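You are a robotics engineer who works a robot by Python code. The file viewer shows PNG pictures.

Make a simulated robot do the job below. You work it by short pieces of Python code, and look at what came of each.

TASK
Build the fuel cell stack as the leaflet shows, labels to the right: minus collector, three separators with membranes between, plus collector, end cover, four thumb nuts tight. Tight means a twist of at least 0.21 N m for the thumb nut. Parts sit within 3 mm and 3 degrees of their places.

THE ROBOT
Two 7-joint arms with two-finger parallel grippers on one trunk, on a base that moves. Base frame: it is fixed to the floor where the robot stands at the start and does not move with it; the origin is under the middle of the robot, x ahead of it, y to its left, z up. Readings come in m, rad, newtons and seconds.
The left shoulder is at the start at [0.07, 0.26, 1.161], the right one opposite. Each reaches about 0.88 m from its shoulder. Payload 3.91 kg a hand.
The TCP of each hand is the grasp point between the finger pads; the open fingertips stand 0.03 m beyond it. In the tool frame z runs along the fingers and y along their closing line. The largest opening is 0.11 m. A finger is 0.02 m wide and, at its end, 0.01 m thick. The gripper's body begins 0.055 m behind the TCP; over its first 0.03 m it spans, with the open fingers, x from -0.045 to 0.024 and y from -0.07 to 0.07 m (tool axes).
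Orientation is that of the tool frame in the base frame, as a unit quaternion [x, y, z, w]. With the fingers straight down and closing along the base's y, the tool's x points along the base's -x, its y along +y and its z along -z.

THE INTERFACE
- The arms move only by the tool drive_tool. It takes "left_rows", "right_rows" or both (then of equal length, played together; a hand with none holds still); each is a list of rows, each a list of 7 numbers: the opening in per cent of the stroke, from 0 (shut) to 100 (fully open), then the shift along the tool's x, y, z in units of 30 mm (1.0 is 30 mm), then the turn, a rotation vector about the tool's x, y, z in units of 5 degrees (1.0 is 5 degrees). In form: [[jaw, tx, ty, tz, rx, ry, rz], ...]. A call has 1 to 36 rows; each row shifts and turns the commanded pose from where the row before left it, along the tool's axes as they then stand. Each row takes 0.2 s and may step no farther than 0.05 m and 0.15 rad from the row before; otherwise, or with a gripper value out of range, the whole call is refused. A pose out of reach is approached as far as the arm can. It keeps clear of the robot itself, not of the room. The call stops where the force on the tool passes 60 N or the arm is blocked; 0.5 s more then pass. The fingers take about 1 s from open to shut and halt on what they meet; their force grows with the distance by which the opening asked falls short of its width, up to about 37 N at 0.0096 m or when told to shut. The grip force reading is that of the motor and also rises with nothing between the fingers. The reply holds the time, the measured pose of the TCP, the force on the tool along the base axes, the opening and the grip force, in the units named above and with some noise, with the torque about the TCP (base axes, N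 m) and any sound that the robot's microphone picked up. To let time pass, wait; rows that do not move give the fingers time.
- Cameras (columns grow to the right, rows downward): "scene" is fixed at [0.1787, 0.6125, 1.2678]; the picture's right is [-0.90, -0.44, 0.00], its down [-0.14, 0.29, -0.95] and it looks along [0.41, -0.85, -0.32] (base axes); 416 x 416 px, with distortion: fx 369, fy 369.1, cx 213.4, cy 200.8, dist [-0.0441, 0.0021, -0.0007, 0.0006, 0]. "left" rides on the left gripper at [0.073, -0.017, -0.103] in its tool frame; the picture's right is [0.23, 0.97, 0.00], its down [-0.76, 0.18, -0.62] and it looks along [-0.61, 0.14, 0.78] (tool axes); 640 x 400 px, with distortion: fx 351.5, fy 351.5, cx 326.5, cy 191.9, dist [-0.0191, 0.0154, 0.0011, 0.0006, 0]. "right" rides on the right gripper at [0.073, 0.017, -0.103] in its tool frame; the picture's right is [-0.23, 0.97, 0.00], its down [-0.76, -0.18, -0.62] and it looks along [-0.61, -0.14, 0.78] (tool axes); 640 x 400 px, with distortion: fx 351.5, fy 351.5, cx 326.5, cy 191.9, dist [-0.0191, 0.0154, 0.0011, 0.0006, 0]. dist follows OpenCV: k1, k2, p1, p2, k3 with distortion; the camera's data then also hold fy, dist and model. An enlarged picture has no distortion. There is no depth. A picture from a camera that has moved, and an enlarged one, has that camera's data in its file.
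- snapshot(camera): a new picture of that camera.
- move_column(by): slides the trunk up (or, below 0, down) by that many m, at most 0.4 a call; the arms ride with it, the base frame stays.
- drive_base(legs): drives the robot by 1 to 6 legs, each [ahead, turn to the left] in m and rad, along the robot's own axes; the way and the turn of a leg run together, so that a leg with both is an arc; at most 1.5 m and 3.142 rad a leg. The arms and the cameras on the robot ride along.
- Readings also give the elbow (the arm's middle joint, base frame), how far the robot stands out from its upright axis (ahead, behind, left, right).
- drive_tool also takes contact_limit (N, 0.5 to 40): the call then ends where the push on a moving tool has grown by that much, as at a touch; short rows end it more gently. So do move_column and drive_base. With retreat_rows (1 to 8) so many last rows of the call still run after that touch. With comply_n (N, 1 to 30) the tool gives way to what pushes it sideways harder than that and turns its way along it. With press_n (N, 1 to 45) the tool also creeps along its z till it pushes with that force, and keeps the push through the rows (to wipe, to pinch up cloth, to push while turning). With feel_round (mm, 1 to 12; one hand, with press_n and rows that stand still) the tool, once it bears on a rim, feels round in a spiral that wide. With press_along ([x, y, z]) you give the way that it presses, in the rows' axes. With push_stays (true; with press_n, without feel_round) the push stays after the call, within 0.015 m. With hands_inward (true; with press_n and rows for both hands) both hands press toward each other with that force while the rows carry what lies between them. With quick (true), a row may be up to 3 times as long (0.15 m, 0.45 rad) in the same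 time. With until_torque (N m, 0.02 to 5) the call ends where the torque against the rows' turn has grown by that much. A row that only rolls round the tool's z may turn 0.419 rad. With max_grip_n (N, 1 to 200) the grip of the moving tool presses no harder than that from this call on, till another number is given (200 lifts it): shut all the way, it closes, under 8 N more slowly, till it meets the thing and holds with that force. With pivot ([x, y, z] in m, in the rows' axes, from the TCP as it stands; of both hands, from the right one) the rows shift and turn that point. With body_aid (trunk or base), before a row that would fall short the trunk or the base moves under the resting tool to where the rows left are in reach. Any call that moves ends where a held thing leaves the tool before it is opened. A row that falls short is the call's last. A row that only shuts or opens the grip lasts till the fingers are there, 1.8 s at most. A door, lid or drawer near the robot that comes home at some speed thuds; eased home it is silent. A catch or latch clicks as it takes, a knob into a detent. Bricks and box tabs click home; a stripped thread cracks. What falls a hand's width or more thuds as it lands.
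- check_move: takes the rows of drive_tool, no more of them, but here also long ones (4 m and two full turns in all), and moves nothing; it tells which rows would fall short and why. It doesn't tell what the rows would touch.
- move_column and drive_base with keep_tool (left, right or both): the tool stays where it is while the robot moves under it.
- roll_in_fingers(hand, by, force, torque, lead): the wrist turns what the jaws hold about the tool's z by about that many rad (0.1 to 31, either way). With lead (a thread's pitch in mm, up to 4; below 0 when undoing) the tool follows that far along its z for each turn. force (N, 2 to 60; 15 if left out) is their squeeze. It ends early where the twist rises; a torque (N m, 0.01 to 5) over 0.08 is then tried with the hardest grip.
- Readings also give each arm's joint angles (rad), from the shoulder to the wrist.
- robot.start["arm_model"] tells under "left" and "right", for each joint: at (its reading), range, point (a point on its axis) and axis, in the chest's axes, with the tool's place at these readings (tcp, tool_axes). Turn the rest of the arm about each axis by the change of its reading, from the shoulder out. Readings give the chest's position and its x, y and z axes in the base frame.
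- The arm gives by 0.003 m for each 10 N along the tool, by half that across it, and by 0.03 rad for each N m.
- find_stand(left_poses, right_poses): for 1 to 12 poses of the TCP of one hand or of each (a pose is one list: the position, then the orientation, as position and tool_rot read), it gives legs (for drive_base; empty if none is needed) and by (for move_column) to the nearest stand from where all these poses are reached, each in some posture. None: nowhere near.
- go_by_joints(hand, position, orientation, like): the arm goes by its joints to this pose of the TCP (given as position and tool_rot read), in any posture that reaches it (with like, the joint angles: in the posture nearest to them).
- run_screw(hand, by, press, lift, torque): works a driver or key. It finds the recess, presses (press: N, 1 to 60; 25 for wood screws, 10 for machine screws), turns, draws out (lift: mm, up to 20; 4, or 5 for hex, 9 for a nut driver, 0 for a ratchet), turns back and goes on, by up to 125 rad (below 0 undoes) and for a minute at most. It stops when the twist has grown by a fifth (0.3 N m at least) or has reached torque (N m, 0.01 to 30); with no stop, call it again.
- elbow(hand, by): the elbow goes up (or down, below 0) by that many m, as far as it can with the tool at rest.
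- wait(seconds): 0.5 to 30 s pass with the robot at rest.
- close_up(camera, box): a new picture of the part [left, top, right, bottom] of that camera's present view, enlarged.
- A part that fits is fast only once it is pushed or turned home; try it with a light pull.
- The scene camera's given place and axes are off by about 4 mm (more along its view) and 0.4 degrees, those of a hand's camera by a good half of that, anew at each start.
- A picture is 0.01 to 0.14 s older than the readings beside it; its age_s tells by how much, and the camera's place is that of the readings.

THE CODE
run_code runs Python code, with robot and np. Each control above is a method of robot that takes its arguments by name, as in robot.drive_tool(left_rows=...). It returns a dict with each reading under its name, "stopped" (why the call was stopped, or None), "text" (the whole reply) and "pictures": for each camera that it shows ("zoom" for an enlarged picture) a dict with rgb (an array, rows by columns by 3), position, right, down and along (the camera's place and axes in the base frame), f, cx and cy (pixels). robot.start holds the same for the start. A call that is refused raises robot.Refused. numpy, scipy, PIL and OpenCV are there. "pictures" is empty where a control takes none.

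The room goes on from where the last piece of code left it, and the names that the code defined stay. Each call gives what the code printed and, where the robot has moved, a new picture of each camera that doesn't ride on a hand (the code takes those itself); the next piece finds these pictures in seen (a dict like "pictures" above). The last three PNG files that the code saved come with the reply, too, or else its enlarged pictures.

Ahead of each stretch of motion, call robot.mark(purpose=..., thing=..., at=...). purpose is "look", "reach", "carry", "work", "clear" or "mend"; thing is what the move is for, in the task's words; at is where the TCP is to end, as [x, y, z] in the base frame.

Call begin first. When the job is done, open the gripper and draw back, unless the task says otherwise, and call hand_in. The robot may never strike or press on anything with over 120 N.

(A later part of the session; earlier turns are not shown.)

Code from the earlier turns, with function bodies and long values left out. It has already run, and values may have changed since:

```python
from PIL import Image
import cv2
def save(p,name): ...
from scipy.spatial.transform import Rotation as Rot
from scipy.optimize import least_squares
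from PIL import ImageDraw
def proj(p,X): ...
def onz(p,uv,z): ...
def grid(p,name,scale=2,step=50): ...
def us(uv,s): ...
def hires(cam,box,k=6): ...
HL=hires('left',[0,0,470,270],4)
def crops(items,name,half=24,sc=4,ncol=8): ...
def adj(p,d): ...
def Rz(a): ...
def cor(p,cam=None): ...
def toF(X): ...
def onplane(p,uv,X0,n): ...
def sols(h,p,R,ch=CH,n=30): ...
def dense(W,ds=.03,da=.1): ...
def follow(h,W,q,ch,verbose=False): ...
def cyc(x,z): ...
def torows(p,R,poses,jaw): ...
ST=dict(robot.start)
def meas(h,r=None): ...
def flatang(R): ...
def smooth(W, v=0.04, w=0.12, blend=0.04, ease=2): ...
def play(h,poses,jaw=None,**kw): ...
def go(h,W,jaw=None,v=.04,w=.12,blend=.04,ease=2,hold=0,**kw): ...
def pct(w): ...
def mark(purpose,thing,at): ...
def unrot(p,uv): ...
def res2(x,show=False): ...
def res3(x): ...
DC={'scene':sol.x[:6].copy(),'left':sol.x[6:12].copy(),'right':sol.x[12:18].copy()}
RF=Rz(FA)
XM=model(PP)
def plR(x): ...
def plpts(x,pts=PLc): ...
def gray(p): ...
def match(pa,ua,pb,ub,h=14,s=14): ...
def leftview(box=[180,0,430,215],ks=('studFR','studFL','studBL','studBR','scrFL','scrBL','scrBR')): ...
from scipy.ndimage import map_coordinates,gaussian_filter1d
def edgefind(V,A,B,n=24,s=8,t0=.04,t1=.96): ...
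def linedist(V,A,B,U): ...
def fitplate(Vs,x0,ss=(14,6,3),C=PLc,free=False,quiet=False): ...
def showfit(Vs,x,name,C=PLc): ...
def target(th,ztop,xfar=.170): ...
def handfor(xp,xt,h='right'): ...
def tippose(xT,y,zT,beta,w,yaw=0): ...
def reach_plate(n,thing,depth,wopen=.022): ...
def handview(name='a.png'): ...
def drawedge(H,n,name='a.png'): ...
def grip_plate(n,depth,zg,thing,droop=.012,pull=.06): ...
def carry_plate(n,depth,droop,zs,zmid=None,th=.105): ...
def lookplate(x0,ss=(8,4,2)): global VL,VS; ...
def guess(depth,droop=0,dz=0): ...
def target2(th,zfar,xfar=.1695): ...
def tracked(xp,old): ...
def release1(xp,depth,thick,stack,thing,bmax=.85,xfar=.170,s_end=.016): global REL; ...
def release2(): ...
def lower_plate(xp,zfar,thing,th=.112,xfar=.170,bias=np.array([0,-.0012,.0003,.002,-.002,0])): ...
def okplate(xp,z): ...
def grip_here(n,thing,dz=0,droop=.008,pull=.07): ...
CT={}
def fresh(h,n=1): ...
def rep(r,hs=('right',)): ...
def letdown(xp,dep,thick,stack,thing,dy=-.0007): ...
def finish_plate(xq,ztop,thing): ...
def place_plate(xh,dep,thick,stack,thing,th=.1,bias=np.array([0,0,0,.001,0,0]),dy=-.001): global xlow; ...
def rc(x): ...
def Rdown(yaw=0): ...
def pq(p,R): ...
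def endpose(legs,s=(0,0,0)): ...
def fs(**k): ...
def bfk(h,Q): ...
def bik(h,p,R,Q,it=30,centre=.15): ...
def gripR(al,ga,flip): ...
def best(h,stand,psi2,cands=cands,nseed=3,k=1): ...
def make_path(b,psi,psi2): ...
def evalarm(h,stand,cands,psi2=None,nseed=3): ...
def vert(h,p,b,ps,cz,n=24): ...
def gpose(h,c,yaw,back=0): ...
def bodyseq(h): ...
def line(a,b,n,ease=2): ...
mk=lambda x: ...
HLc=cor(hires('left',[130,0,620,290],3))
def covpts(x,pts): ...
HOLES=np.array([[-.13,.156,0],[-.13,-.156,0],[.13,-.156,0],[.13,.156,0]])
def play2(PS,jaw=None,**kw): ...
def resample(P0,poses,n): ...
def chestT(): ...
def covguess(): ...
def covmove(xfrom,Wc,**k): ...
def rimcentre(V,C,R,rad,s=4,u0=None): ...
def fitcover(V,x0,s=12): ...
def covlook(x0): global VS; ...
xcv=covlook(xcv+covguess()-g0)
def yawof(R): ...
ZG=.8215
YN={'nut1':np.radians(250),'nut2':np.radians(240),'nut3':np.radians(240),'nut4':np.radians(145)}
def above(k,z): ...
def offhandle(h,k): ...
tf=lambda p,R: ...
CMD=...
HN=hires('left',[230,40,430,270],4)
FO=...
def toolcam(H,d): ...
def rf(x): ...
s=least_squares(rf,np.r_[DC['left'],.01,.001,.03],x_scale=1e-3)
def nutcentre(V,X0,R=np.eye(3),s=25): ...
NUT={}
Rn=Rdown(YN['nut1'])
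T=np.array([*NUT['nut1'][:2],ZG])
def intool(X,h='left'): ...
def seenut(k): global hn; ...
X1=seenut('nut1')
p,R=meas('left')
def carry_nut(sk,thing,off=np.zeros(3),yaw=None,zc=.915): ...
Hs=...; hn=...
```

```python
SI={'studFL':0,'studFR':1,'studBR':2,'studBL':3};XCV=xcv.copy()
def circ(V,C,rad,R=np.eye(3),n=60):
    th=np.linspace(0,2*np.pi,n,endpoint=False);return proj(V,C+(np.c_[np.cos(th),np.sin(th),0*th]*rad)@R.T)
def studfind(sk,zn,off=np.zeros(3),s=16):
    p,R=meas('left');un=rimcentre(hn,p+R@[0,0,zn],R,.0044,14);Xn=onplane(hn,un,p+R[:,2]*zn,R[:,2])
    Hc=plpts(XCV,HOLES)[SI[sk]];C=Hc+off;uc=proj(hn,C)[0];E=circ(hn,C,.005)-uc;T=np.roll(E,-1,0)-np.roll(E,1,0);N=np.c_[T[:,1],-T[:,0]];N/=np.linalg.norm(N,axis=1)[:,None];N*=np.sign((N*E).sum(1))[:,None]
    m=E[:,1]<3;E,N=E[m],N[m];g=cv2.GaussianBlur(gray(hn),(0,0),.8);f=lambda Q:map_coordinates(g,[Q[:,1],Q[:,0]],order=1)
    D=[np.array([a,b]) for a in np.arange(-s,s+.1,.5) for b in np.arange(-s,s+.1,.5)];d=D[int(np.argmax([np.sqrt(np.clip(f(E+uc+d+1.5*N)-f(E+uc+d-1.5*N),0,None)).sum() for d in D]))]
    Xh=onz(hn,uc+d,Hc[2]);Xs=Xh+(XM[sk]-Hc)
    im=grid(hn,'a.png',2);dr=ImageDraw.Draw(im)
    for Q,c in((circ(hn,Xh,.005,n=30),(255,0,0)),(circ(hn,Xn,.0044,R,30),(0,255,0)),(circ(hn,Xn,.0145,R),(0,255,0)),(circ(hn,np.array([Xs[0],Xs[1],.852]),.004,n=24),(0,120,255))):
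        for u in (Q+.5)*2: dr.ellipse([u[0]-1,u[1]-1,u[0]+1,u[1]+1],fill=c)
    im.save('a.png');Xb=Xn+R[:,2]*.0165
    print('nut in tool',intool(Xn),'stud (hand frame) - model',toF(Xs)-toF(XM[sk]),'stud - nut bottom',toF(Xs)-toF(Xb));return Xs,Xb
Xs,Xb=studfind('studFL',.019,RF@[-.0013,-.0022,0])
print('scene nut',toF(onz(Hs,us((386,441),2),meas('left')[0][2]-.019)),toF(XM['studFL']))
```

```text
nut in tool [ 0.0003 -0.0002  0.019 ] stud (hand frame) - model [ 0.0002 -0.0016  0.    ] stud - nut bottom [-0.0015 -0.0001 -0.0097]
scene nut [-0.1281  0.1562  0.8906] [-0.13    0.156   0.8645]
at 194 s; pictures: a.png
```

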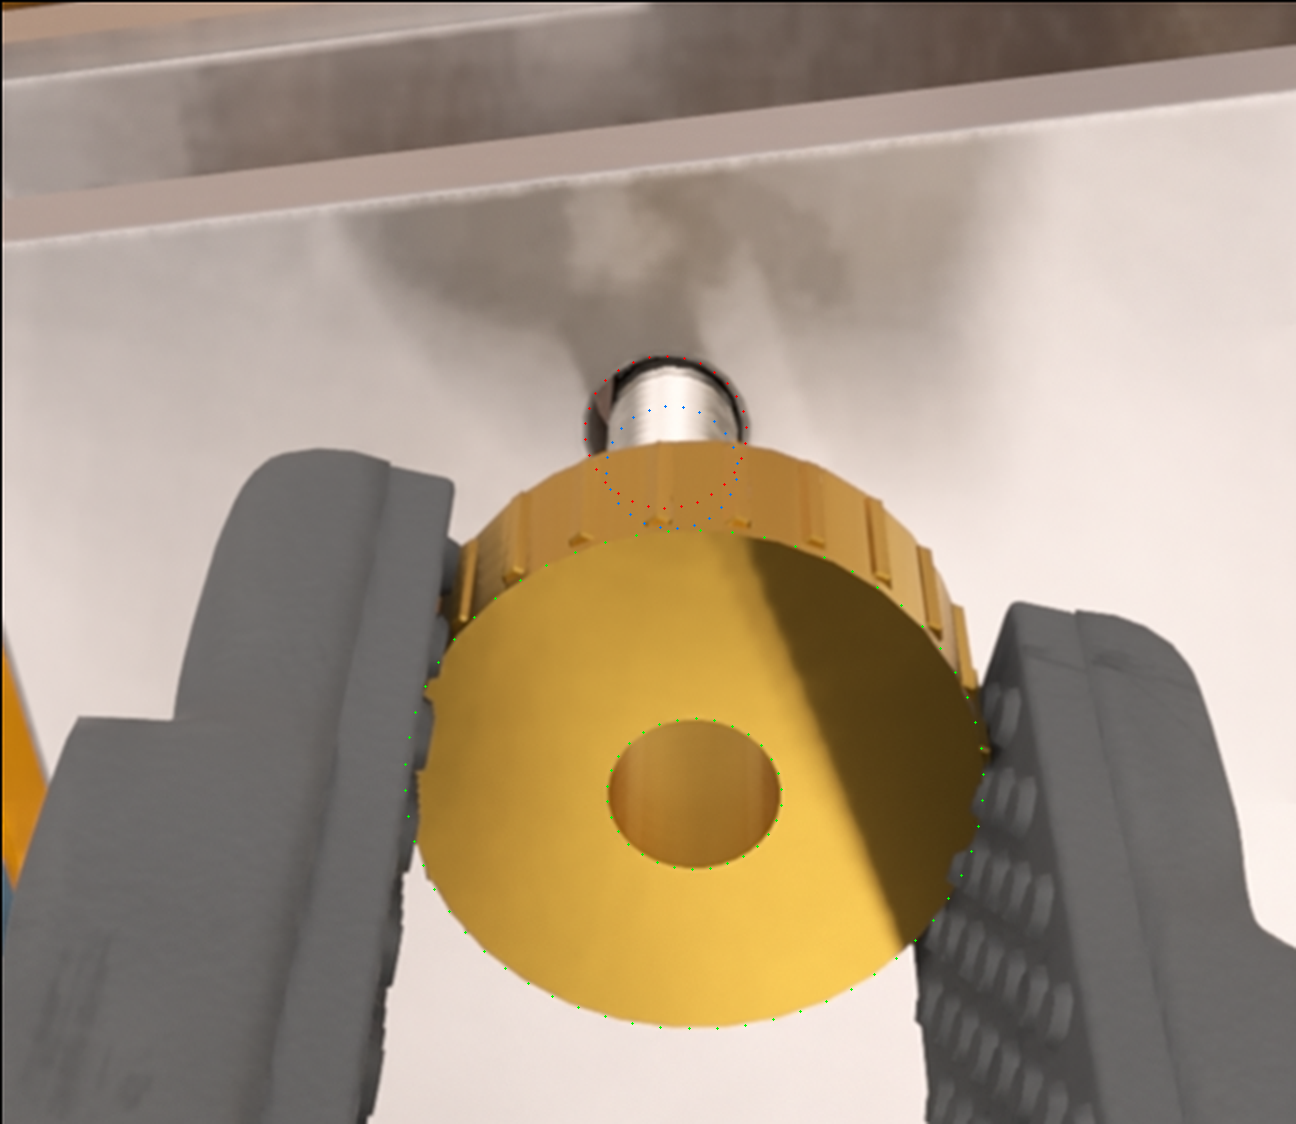

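```python
import inspect
print(CMD['left'][0],meas('left')[0],toF(CMD['left'][0]),toF(meas('left')[0]))
hn=cor(hires('left',[240,50,400,190],4))
Xs,Xb=studfind('studFL',.019,RF@[-.0013,-.0022,0])
hs=cor(hires('scene',[135,235,204,304],6));grid(hs,'b.png',2)
```

```text
[0.5545 0.064  0.91  ] [0.5572 0.0642 0.9096] [-0.131  0.154  0.91 ] [-0.1283  0.1541  0.9096]
nut in tool [ 0.0003 -0.0002  0.019 ] stud (hand frame) - model [ 0.0002 -0.0016  0.    ] stud - nut bottom [-0.0015 -0.0001 -0.0097]
at 194 s; pictures: a.png, b.png
```

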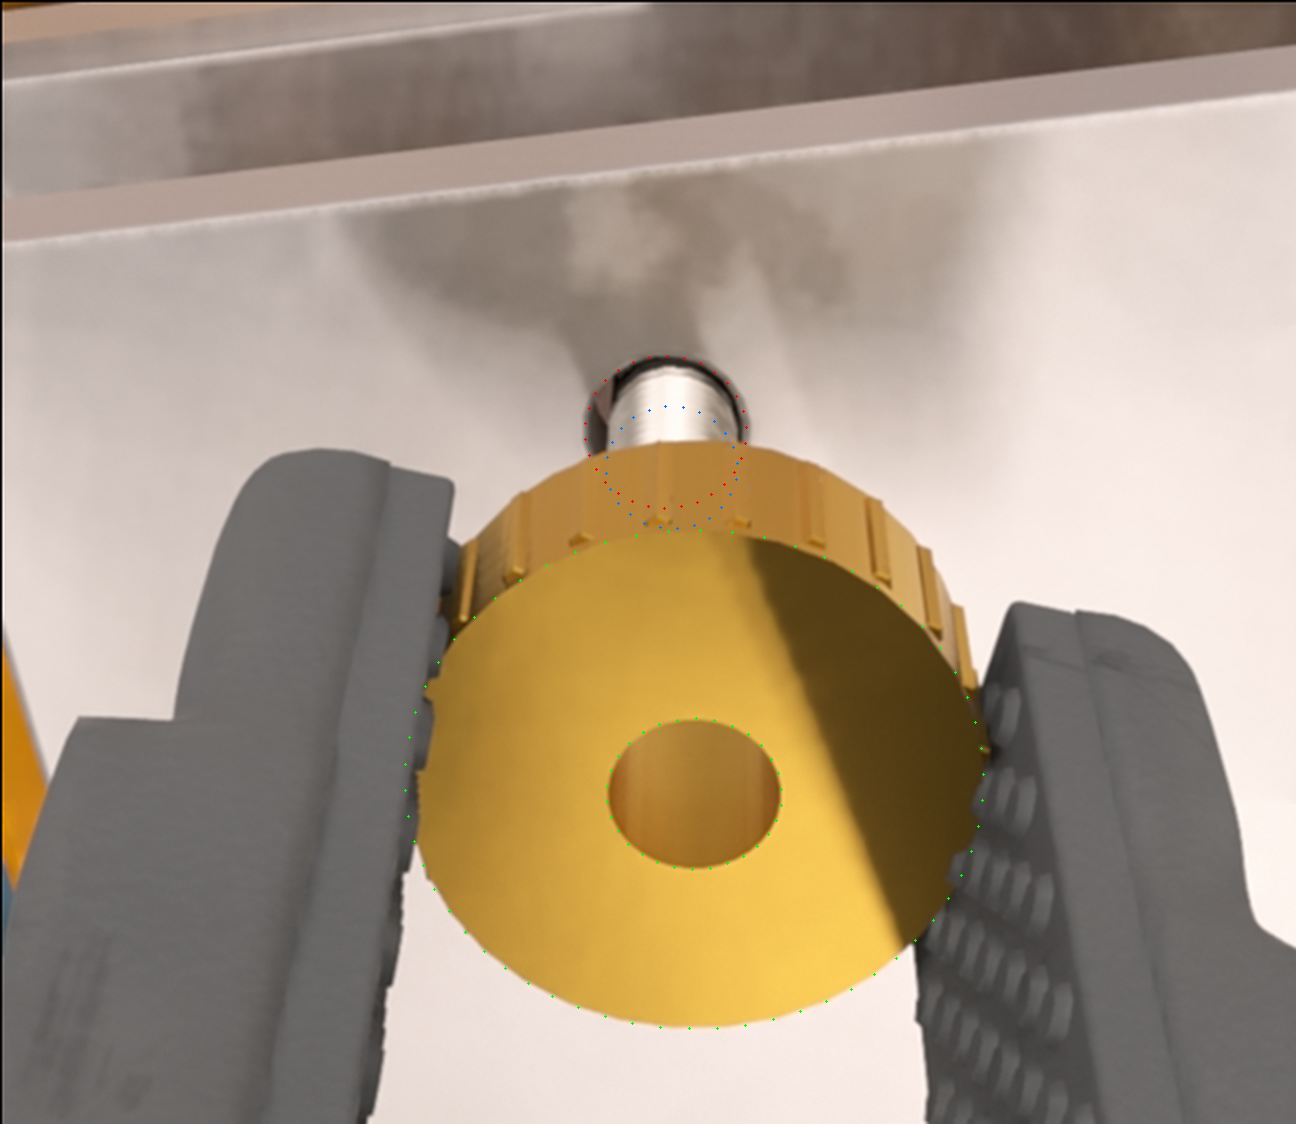

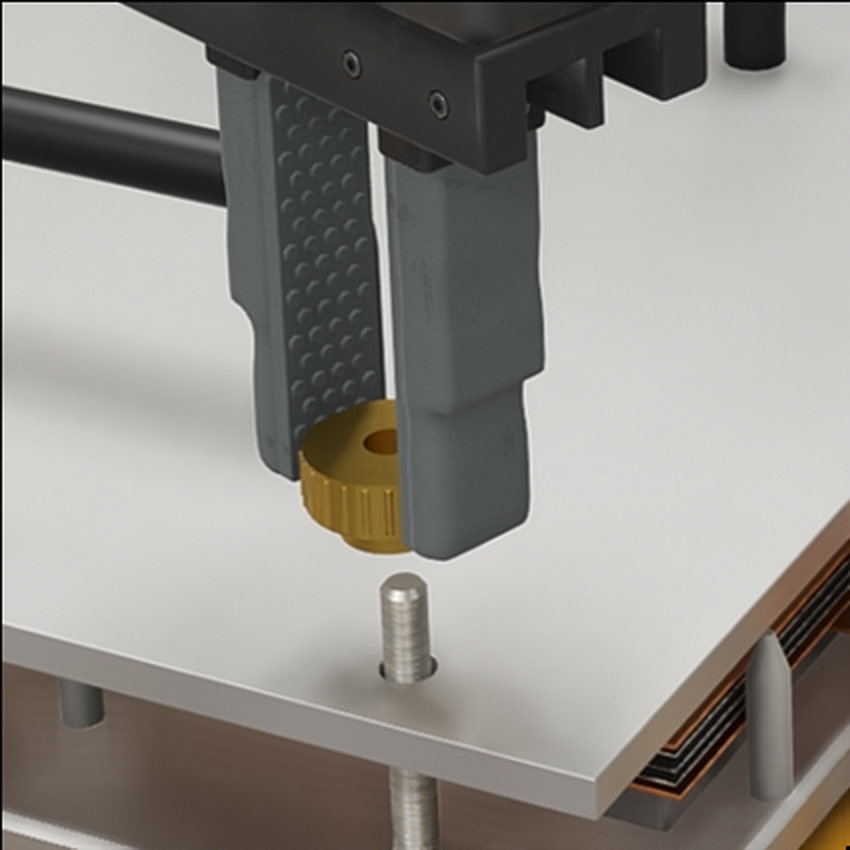

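```python
CMD['left']=meas('left');p,R=CMD['left'];Rn=Rdown(yawof(R)[0])
d=Xs-Xb
T=p+np.array([d[0]*.9,d[1]*.9,-.008])
mark('carry','thumb nut',T-[0,0,.005])
r=play('left',[(p+(T-p)*np.array([.5,.5,.3]),R),(p+(T-p)*np.array([1,1,.7]),R),(T,R)],0)
hn=cor(hires('left',[240,50,400,190],4))
p,R=meas('left');print('stud - nut bottom',toF(Xs)-toF(p+R@[.0003,-.0002,.0355]))
hs=cor(hires('scene',[135,235,204,304],6));grid(hs,'b.png',2)
```

```text
t 195.4 stopped: None {"left joints allow a turn about the tool's z of": [3.491, -2.443]}
left F [-0.131   0.1536  0.9026] rd [ 0.0008 -0.0002  0.0003] err [-0.0014 -0.0004  0.001 ] [-0.     0.002 -0.001] f [0.7, -0.9, -0.5] m [0.0, 0.03, 0.01] w 0.0273 36.8 q [1.145, 1.091, -1.948, 2.035, -0.944, -0.496, 0.489]
stud - nut bottom [ 0.0013  0.0003 -0.0027]
at 195 s; pictures: scene, b.png
```

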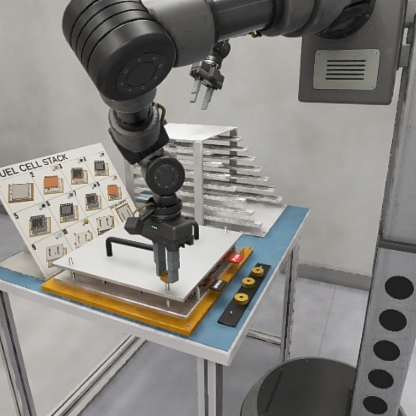

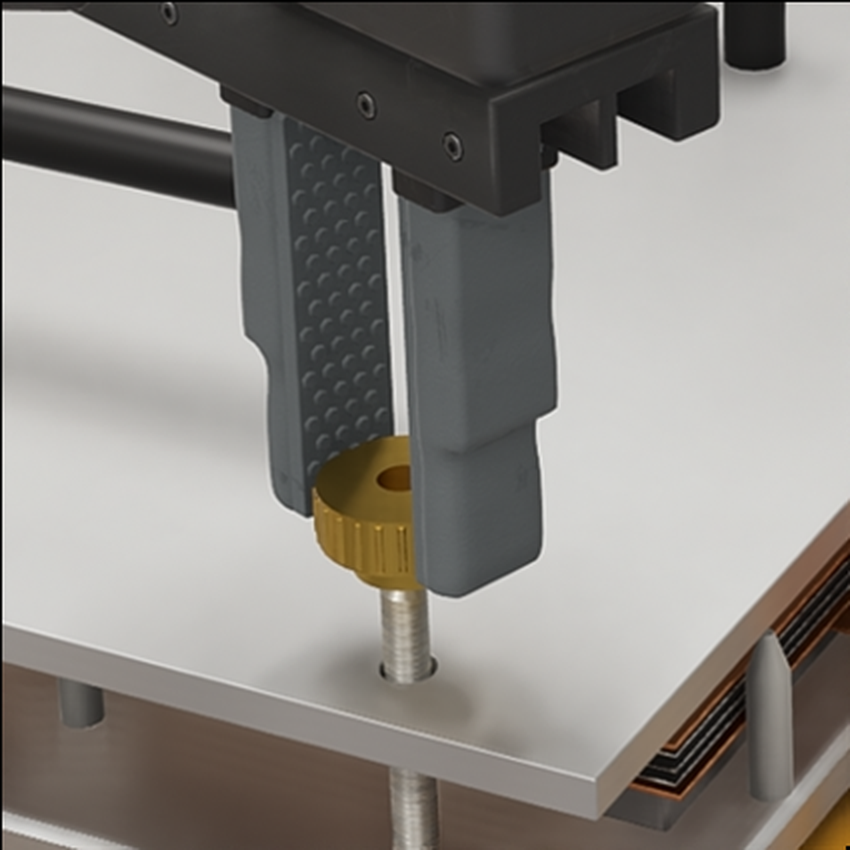

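```python
for i in range(3):
    p,R=fresh('left');print(toF(p),toF(Xs)-toF(p+R@[.0003,-.0002,.0355]))
ST['left_position']=p;ST['left_tool_rot']=Rot.from_matrix(R).as_quat()
hn=cor(hires('left',[240,50,400,190],4));im=grid(hn,'a.png',2);dr=ImageDraw.Draw(im)
for Q,c in ((circ(hn,np.array([Xs[0],Xs[1],.8483]),.005,n=30),(255,0,0)),):
    for u in (Q+.5)*2: dr.ellipse([u[0]-1,u[1]-1,u[0]+1,u[1]+1],fill=c)
im.save('a.png')
```

```text
[-0.131   0.1536  0.9026] [ 0.0013  0.0003 -0.0027]
[-0.131   0.1536  0.9026] [ 0.0013  0.0003 -0.0027]
[-0.131   0.1536  0.9026] [ 0.0013  0.0003 -0.0027]
at 195 s; pictures: a.png
```

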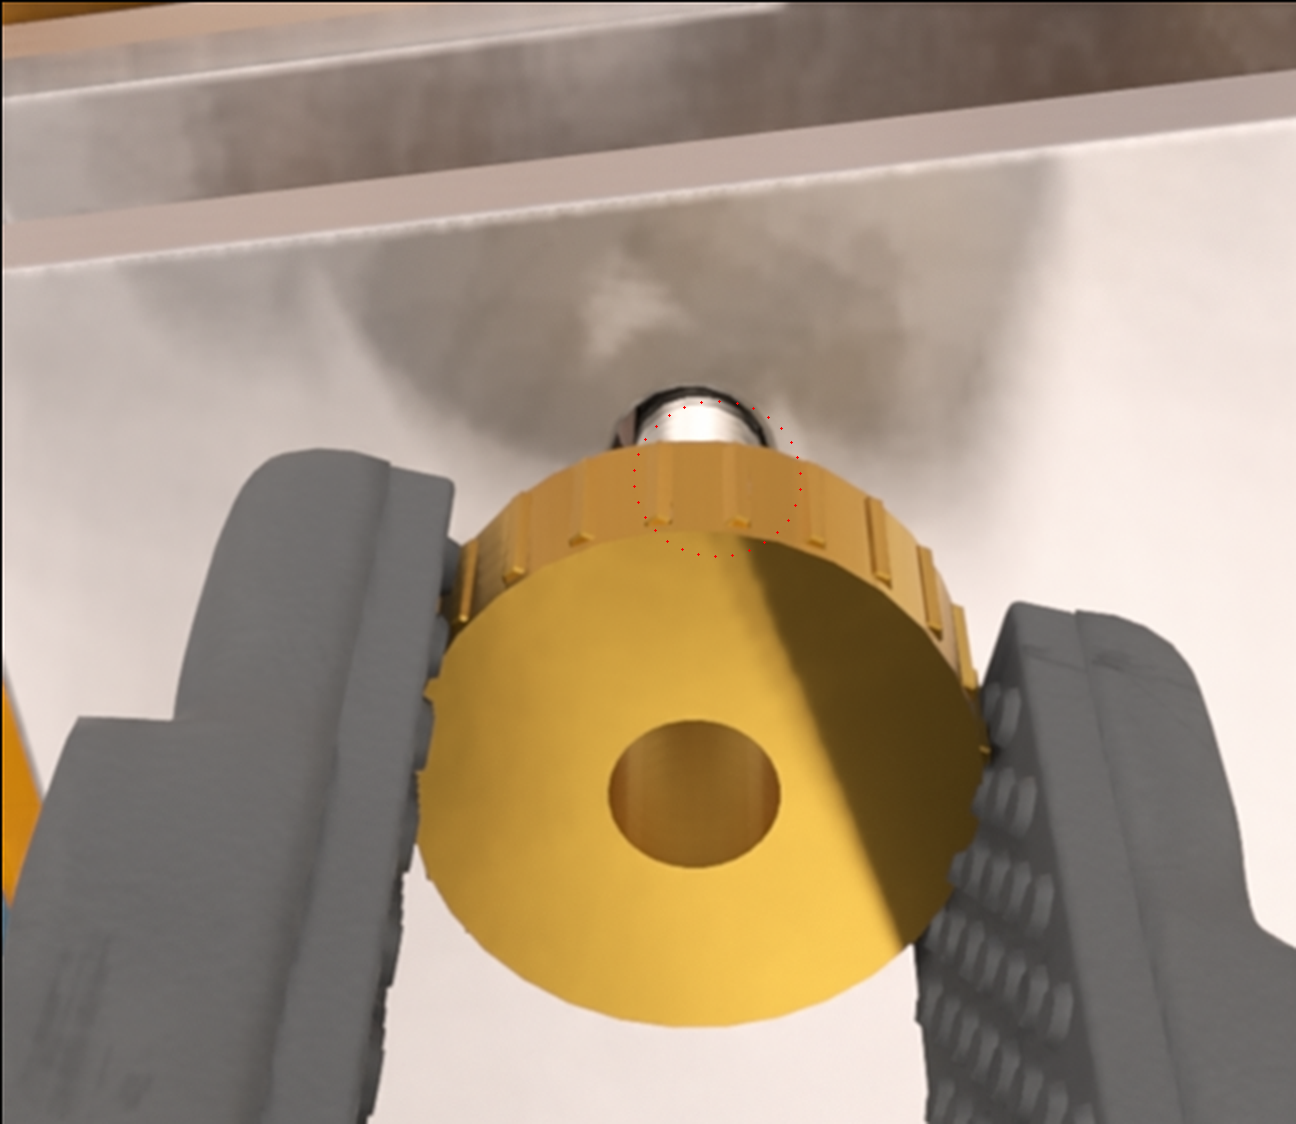

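```python
CMD['left']=meas('left');p,R=CMD['left']
dx=RF@[.0005,0,0]
poses=[(p+dx*min(1,(i+1)/1)+np.array([0,0,-.0015*(i+1)]),R) for i in range(10)]
r=play('left',poses,0,contact_limit=4)
hs=cor(hires('scene',[135,235,204,304],6));grid(hs,'b.png',2)
hn=cor(hires('left',[240,50,400,190],4));grid(hn,'a.png',1.5)
```

```text
t 198.0 stopped: stopped in row 10 (left hand): the force on the tool changed by as much as was asked; the commanded pose now lies on the row's line, as far along as the tool got {"left joints allow a turn about the tool's z of": [3.491, -2.618], 'stopped in row 10 (left hand)': "the force on the tool changed by as much as was asked; the commanded pose now lies on the row's line, as far along as the tool got"}
left F [-0.1297  0.1546  0.8881] rd [-0.0004  0.0005  0.0011] err [0.0008 0.0009 0.0005] [-0.001 -0.001  0.001] f [-1.5, -0.1, 0.4] m [-0.06, -0.02, 0.05] w 0.0271 37.3 q [1.11, 1.079, -1.948, 1.991, -0.901, -0.497, 0.45]
at 198 s; pictures: scene, b.png, a.png
```

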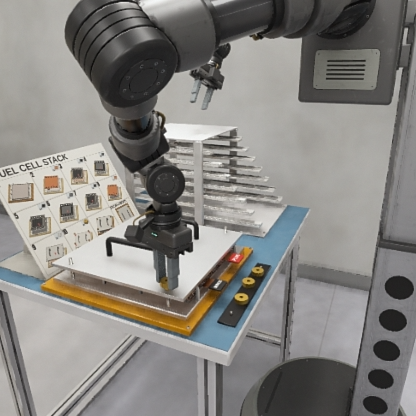

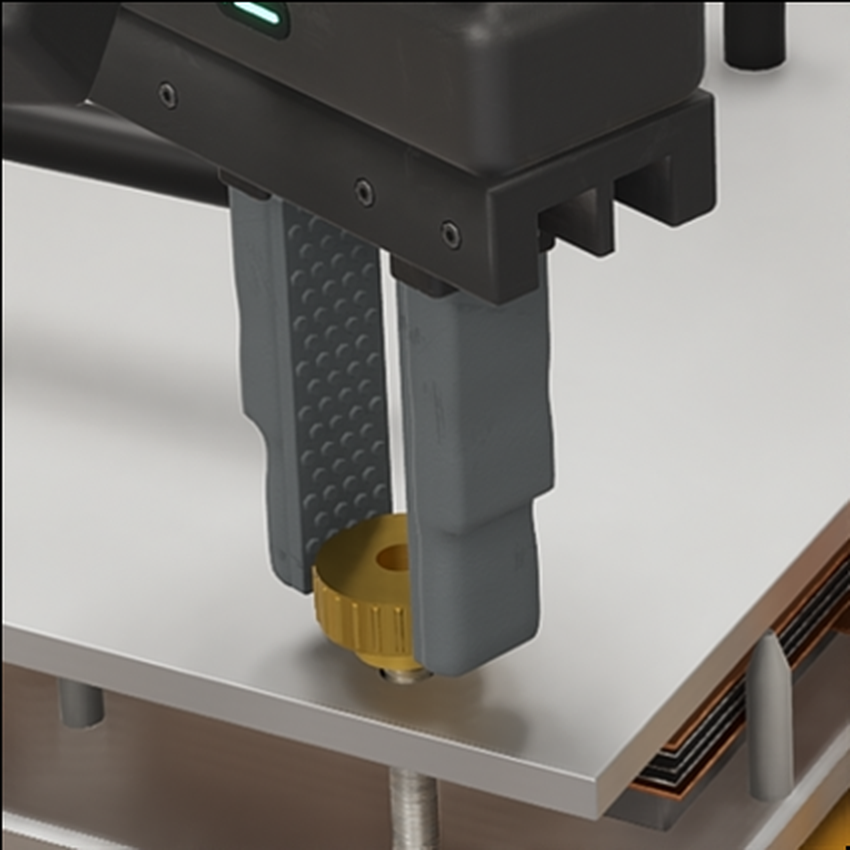

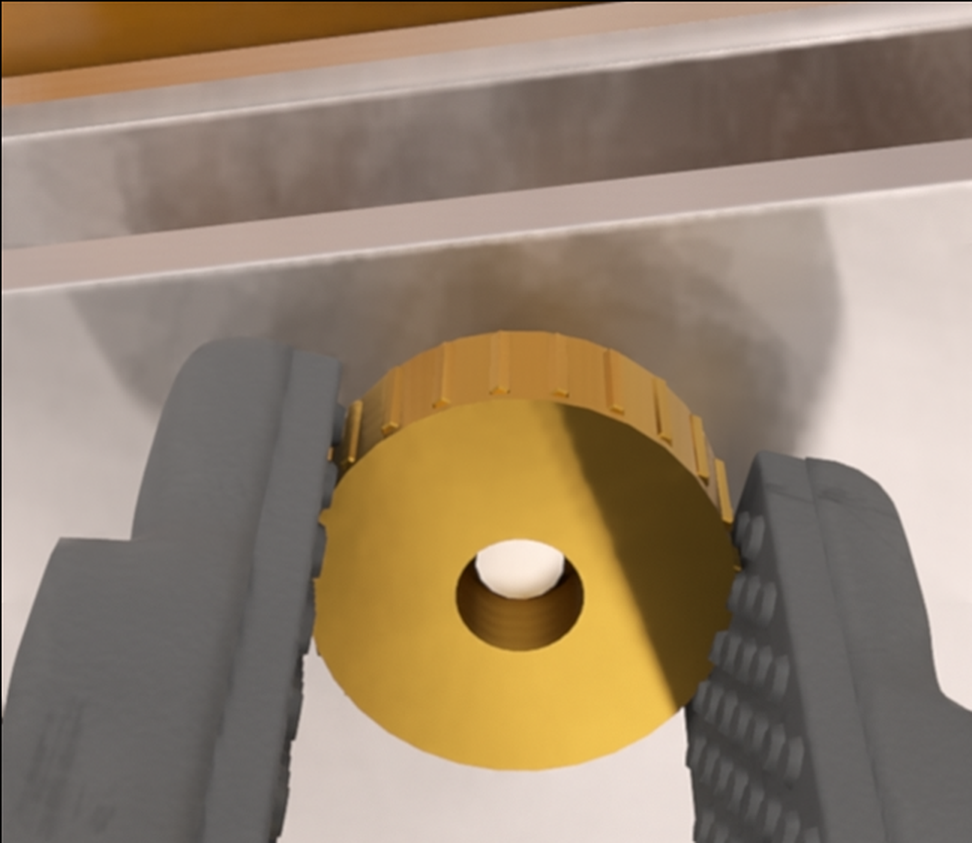

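```python
hl=cor(hires('scene',[0,140,140,280],6));grid(hl,'a.png',1.5)
```

```text
at 198 s; pictures: a.png
```

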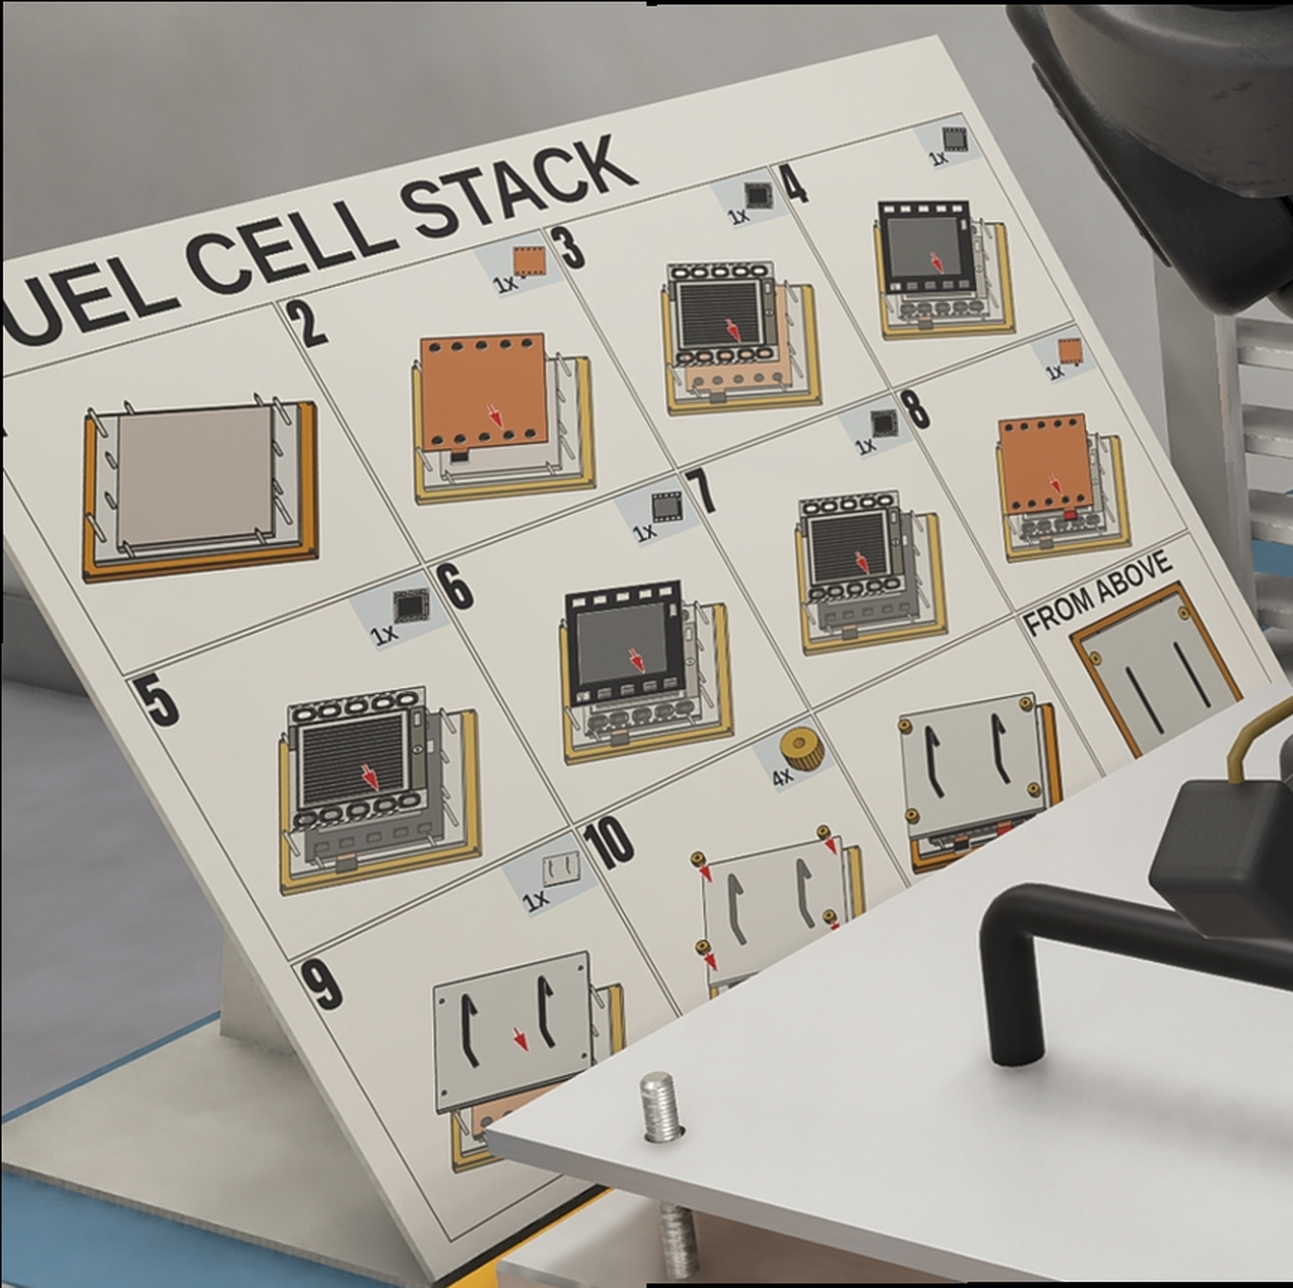

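```python
hs0=hs
p,R=meas('left')
mark('work','thumb nut',[p[0],p[1],.884])
r=robot.roll_in_fingers(hand='left',by=6.28,force=15,torque=.3,lead=1.25)
print(r['text']);rep(r,('left',));CMD['left']=meas('left')
hs=cor(hires('scene',[135,235,204,304],6));grid(hs,'b.png',2)
hn=cor(hires('left',[240,50,400,190],4));grid(hn,'a.png',1.5)
```

```text
time: 210.5
left_position: [0.5565, 0.0647, 0.8892]
left_tool_rot: [-0.586, 0.81, -0.001, -0.001]
left_contact_force: [0.1, -0.3, 0.3]
left_mean force: [-0.35, 0.19, -0.47]
left_moment: [-0.01, -0.01, -0.01]
left_width: 0.0428
left_grasp_force: 0.1
left_joint angles: [0.906, 1.105, -1.653, 1.981, -1.019, -0.522, -2.74]
left_elbow: [0.4577, 0.2492, 1.2661]
right_position: [0.7695, -0.4917, 1.189]
right_tool_rot: [0.943, -0.196, -0.028, -0.267]
right_contact_force: [-0.9, 0.4, 0.7]
right_mean force: [-0.06, 0.06, 0.05]
right_moment: [-0.01, 0.0, -0.01]
right_width: 0.0398
right_grasp_force: 0.1
right_joint angles: [1.798, 0.733, -1.833, 1.906, -0.873, 0.255, 0.122]
right_elbow: [0.6138, -0.8206, 1.4466]
trunk travel left (down, up): [-0.9, 0.04]
robot x, y, heading: [0.2404, -0.3356, 0.02]
stands out: [0.604, 0.284, 0.656, 0.564]
chest position: [0.2413, -0.3391, 1.3893]
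chest axes: [[0.9998, 0.0174, -0.0005], [-0.0174, 0.9998, 0.0003], [0.0005, -0.0003, 1.0]]
fingers rolled: 6.283
strokes: 3
t 210.5 stopped: None {'left_mean force': [-0.35, 0.19, -0.47], 'right_mean force': [-0.06, 0.06, 0.05], 'fingers rolled': 6.283, 'strokes': 3}
left F [-0.1297  0.1542  0.8876] rd [0.0007 0.0004 0.0016] err [-0.0001 -0.0003 -0.0006] [-0.002  0.002  3.136] f [0.1, -0.3, 0.3] m [-0.01, -0.01, -0.01] w 0.0428 0.1 q [0.906, 1.105, -1.653, 1.981, -1.019, -0.522, -2.74]
at 211 s; pictures: scene, b.png, a.png
```

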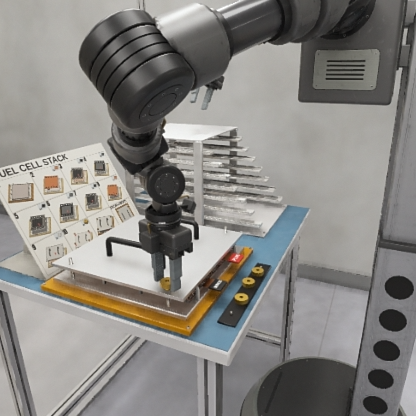

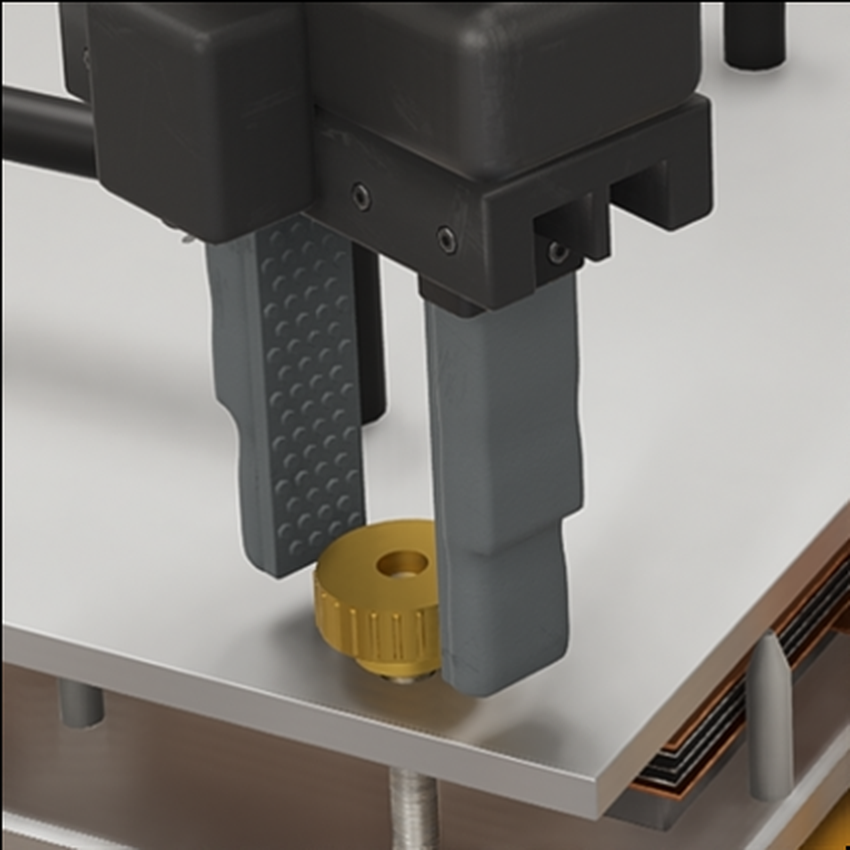

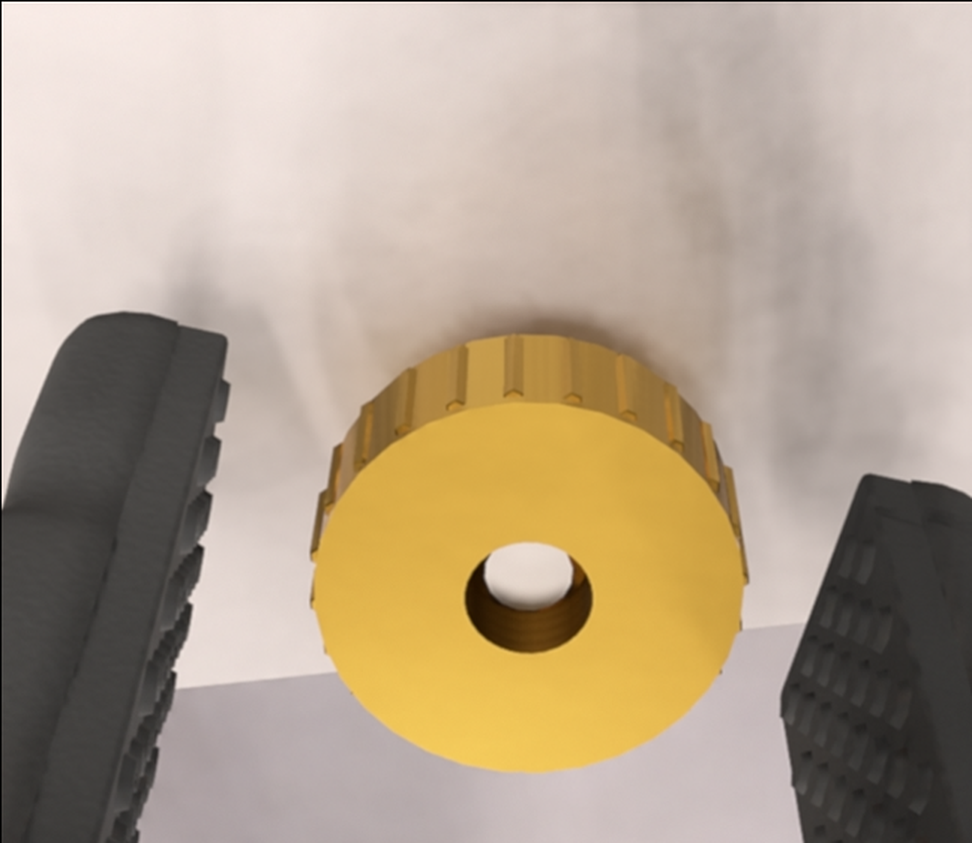

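```python
hw0=cor(hires('scene',[40,180,275,320],4))
r=robot.roll_in_fingers(hand='left',by=20,force=15,torque=.3,lead=1.25)
print('\n'.join(r['text'].split('\n')[-6:]));rep(r,('left',));CMD['left']=meas('left')
hs=cor(hires('scene',[135,235,204,304],6));grid(hs,'b.png',2)
hn=cor(hires('left',[240,50,400,190],4));grid(hn,'a.png',1.5)
```

```text
stands out: [0.604, 0.284, 0.655, 0.564]
chest position: [0.2409, -0.3386, 1.3893]
chest axes: [[0.9998, 0.0175, -0.0002], [-0.0175, 0.9998, -0.0001], [0.0002, 0.0001, 1.0]]
fingers rolled: 18.186
strokes: 9
stopped: the twist at the wrist rose to the torque asked for
t 267.3 stopped: the twist at the wrist rose to the torque asked for {'left_mean force': [-0.19, -0.21, 0.74], 'right_mean force': [0.08, 0.05, 0.22], 'fingers rolled': 18.186, 'strokes': 9}
left F [-0.1296  0.1557  0.8826] rd [-0.0003  0.      0.0007] err [ 0.0001  0.0015 -0.005 ] [0.015 0.017 1.696] f [0.0, 0.1, -0.8] m [-0.02, -0.01, 0.01] w 0.0435 0.2 q [0.496, 1.052, -1.054, 1.934, -1.285, -0.583, -1.122]
at 267 s; pictures: scene, b.png, a.png
```

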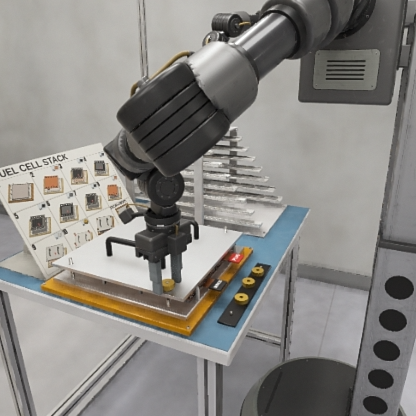

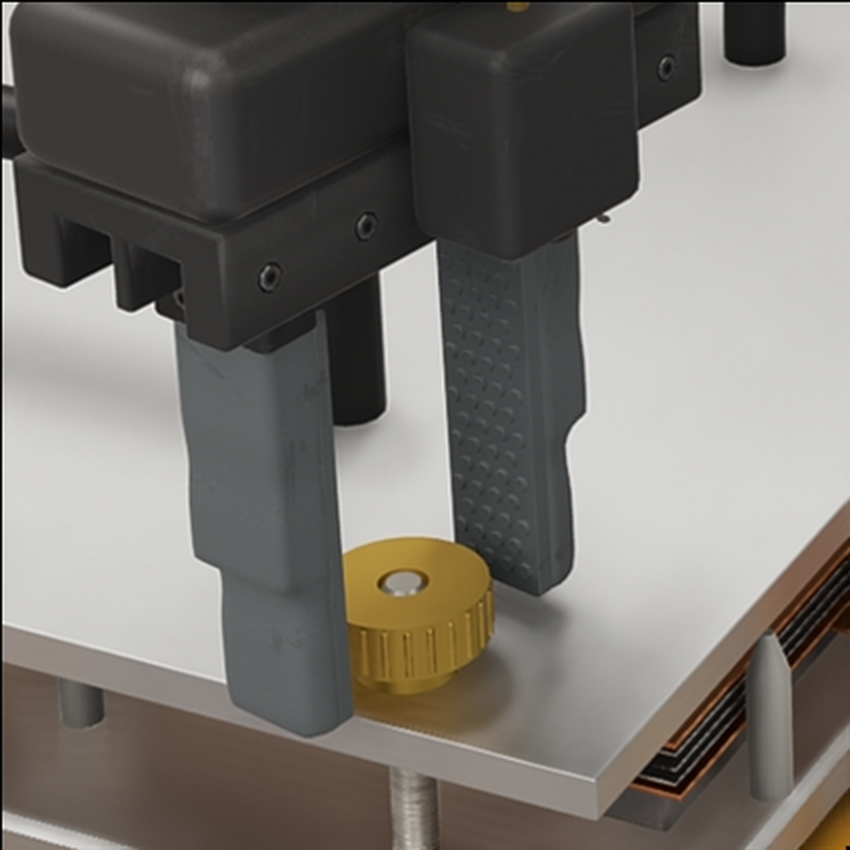

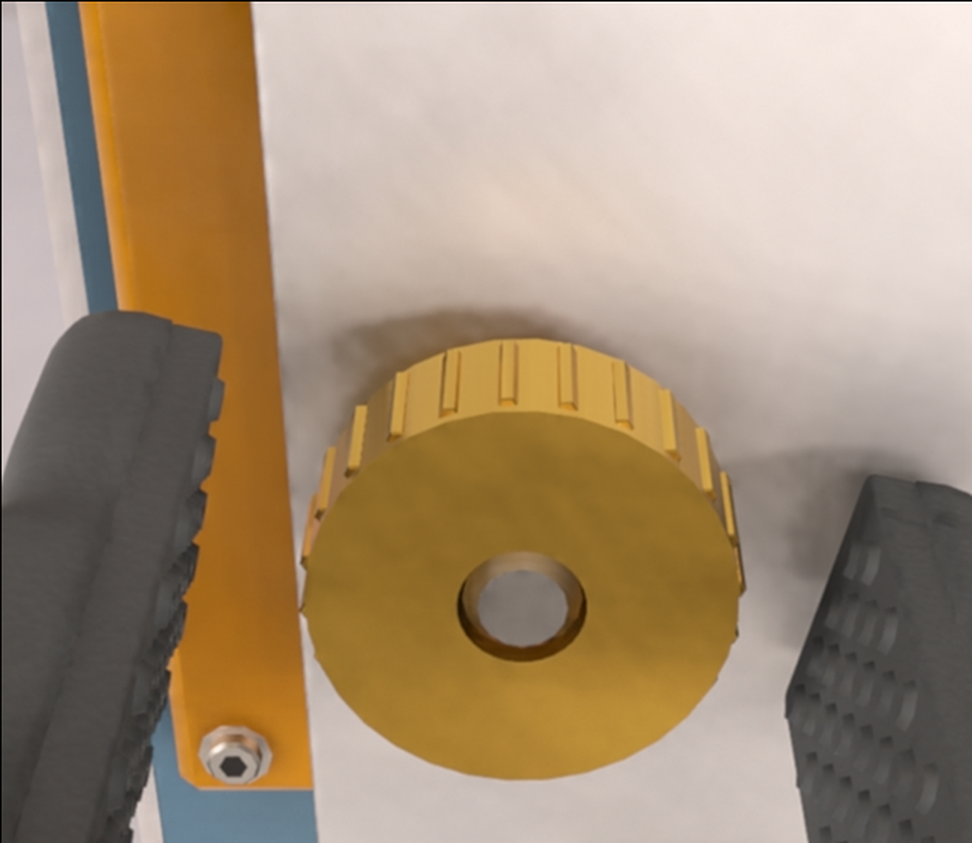

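```python
hw1=cor(hires('scene',[40,180,275,320],4))
a=gray(hw0);b=gray(hw1);print(a.shape,b.shape)
Image.fromarray(np.clip(np.dstack([a,b,b]),0,255).astype(np.uint8)).resize((a.shape[1]*3//2,a.shape[0]*3//2),Image.BICUBIC).save('a.png')
print(ST['left_elbow'],np.degrees(yawof(meas('left')[1])[0]),yawof(meas('left')[1]),YN,ZG,{k:toF(v) for k,v in NUT.items()},{k:toF(v) for k,v in XM.items() if k[:3] in('nut','stu')})
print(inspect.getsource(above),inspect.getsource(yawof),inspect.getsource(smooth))
```

```text
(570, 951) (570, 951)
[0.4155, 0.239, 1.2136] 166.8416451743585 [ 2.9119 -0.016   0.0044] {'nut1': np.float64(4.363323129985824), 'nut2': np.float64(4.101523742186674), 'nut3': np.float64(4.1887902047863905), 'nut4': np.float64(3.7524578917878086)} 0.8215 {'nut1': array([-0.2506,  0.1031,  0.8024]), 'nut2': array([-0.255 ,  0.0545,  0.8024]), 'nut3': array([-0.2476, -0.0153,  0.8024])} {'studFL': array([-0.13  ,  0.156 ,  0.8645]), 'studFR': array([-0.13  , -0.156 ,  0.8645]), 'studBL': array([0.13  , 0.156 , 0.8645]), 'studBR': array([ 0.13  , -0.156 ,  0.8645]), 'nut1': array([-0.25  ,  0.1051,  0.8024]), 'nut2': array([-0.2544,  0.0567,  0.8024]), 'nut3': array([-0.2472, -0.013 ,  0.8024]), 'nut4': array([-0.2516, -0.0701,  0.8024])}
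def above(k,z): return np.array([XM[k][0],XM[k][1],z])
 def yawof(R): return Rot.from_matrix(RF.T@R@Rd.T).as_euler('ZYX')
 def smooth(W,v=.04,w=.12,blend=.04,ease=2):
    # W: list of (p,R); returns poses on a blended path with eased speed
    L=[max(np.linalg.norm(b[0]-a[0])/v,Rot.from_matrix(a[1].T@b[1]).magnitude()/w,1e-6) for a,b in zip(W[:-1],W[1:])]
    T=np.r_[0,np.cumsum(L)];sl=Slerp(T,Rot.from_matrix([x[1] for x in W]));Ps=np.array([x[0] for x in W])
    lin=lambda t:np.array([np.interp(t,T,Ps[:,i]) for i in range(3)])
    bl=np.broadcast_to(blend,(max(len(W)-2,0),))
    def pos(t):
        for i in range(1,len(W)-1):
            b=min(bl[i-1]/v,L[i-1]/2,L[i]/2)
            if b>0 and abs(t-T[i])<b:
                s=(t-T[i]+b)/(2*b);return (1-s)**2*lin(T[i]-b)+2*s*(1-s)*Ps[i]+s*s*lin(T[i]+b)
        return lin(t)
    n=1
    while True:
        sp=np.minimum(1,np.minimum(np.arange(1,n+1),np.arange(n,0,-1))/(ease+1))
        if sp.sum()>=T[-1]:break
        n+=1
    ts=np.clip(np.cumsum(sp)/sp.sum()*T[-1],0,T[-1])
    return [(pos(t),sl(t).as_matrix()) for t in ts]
at 267 s; pictures: a.png
```

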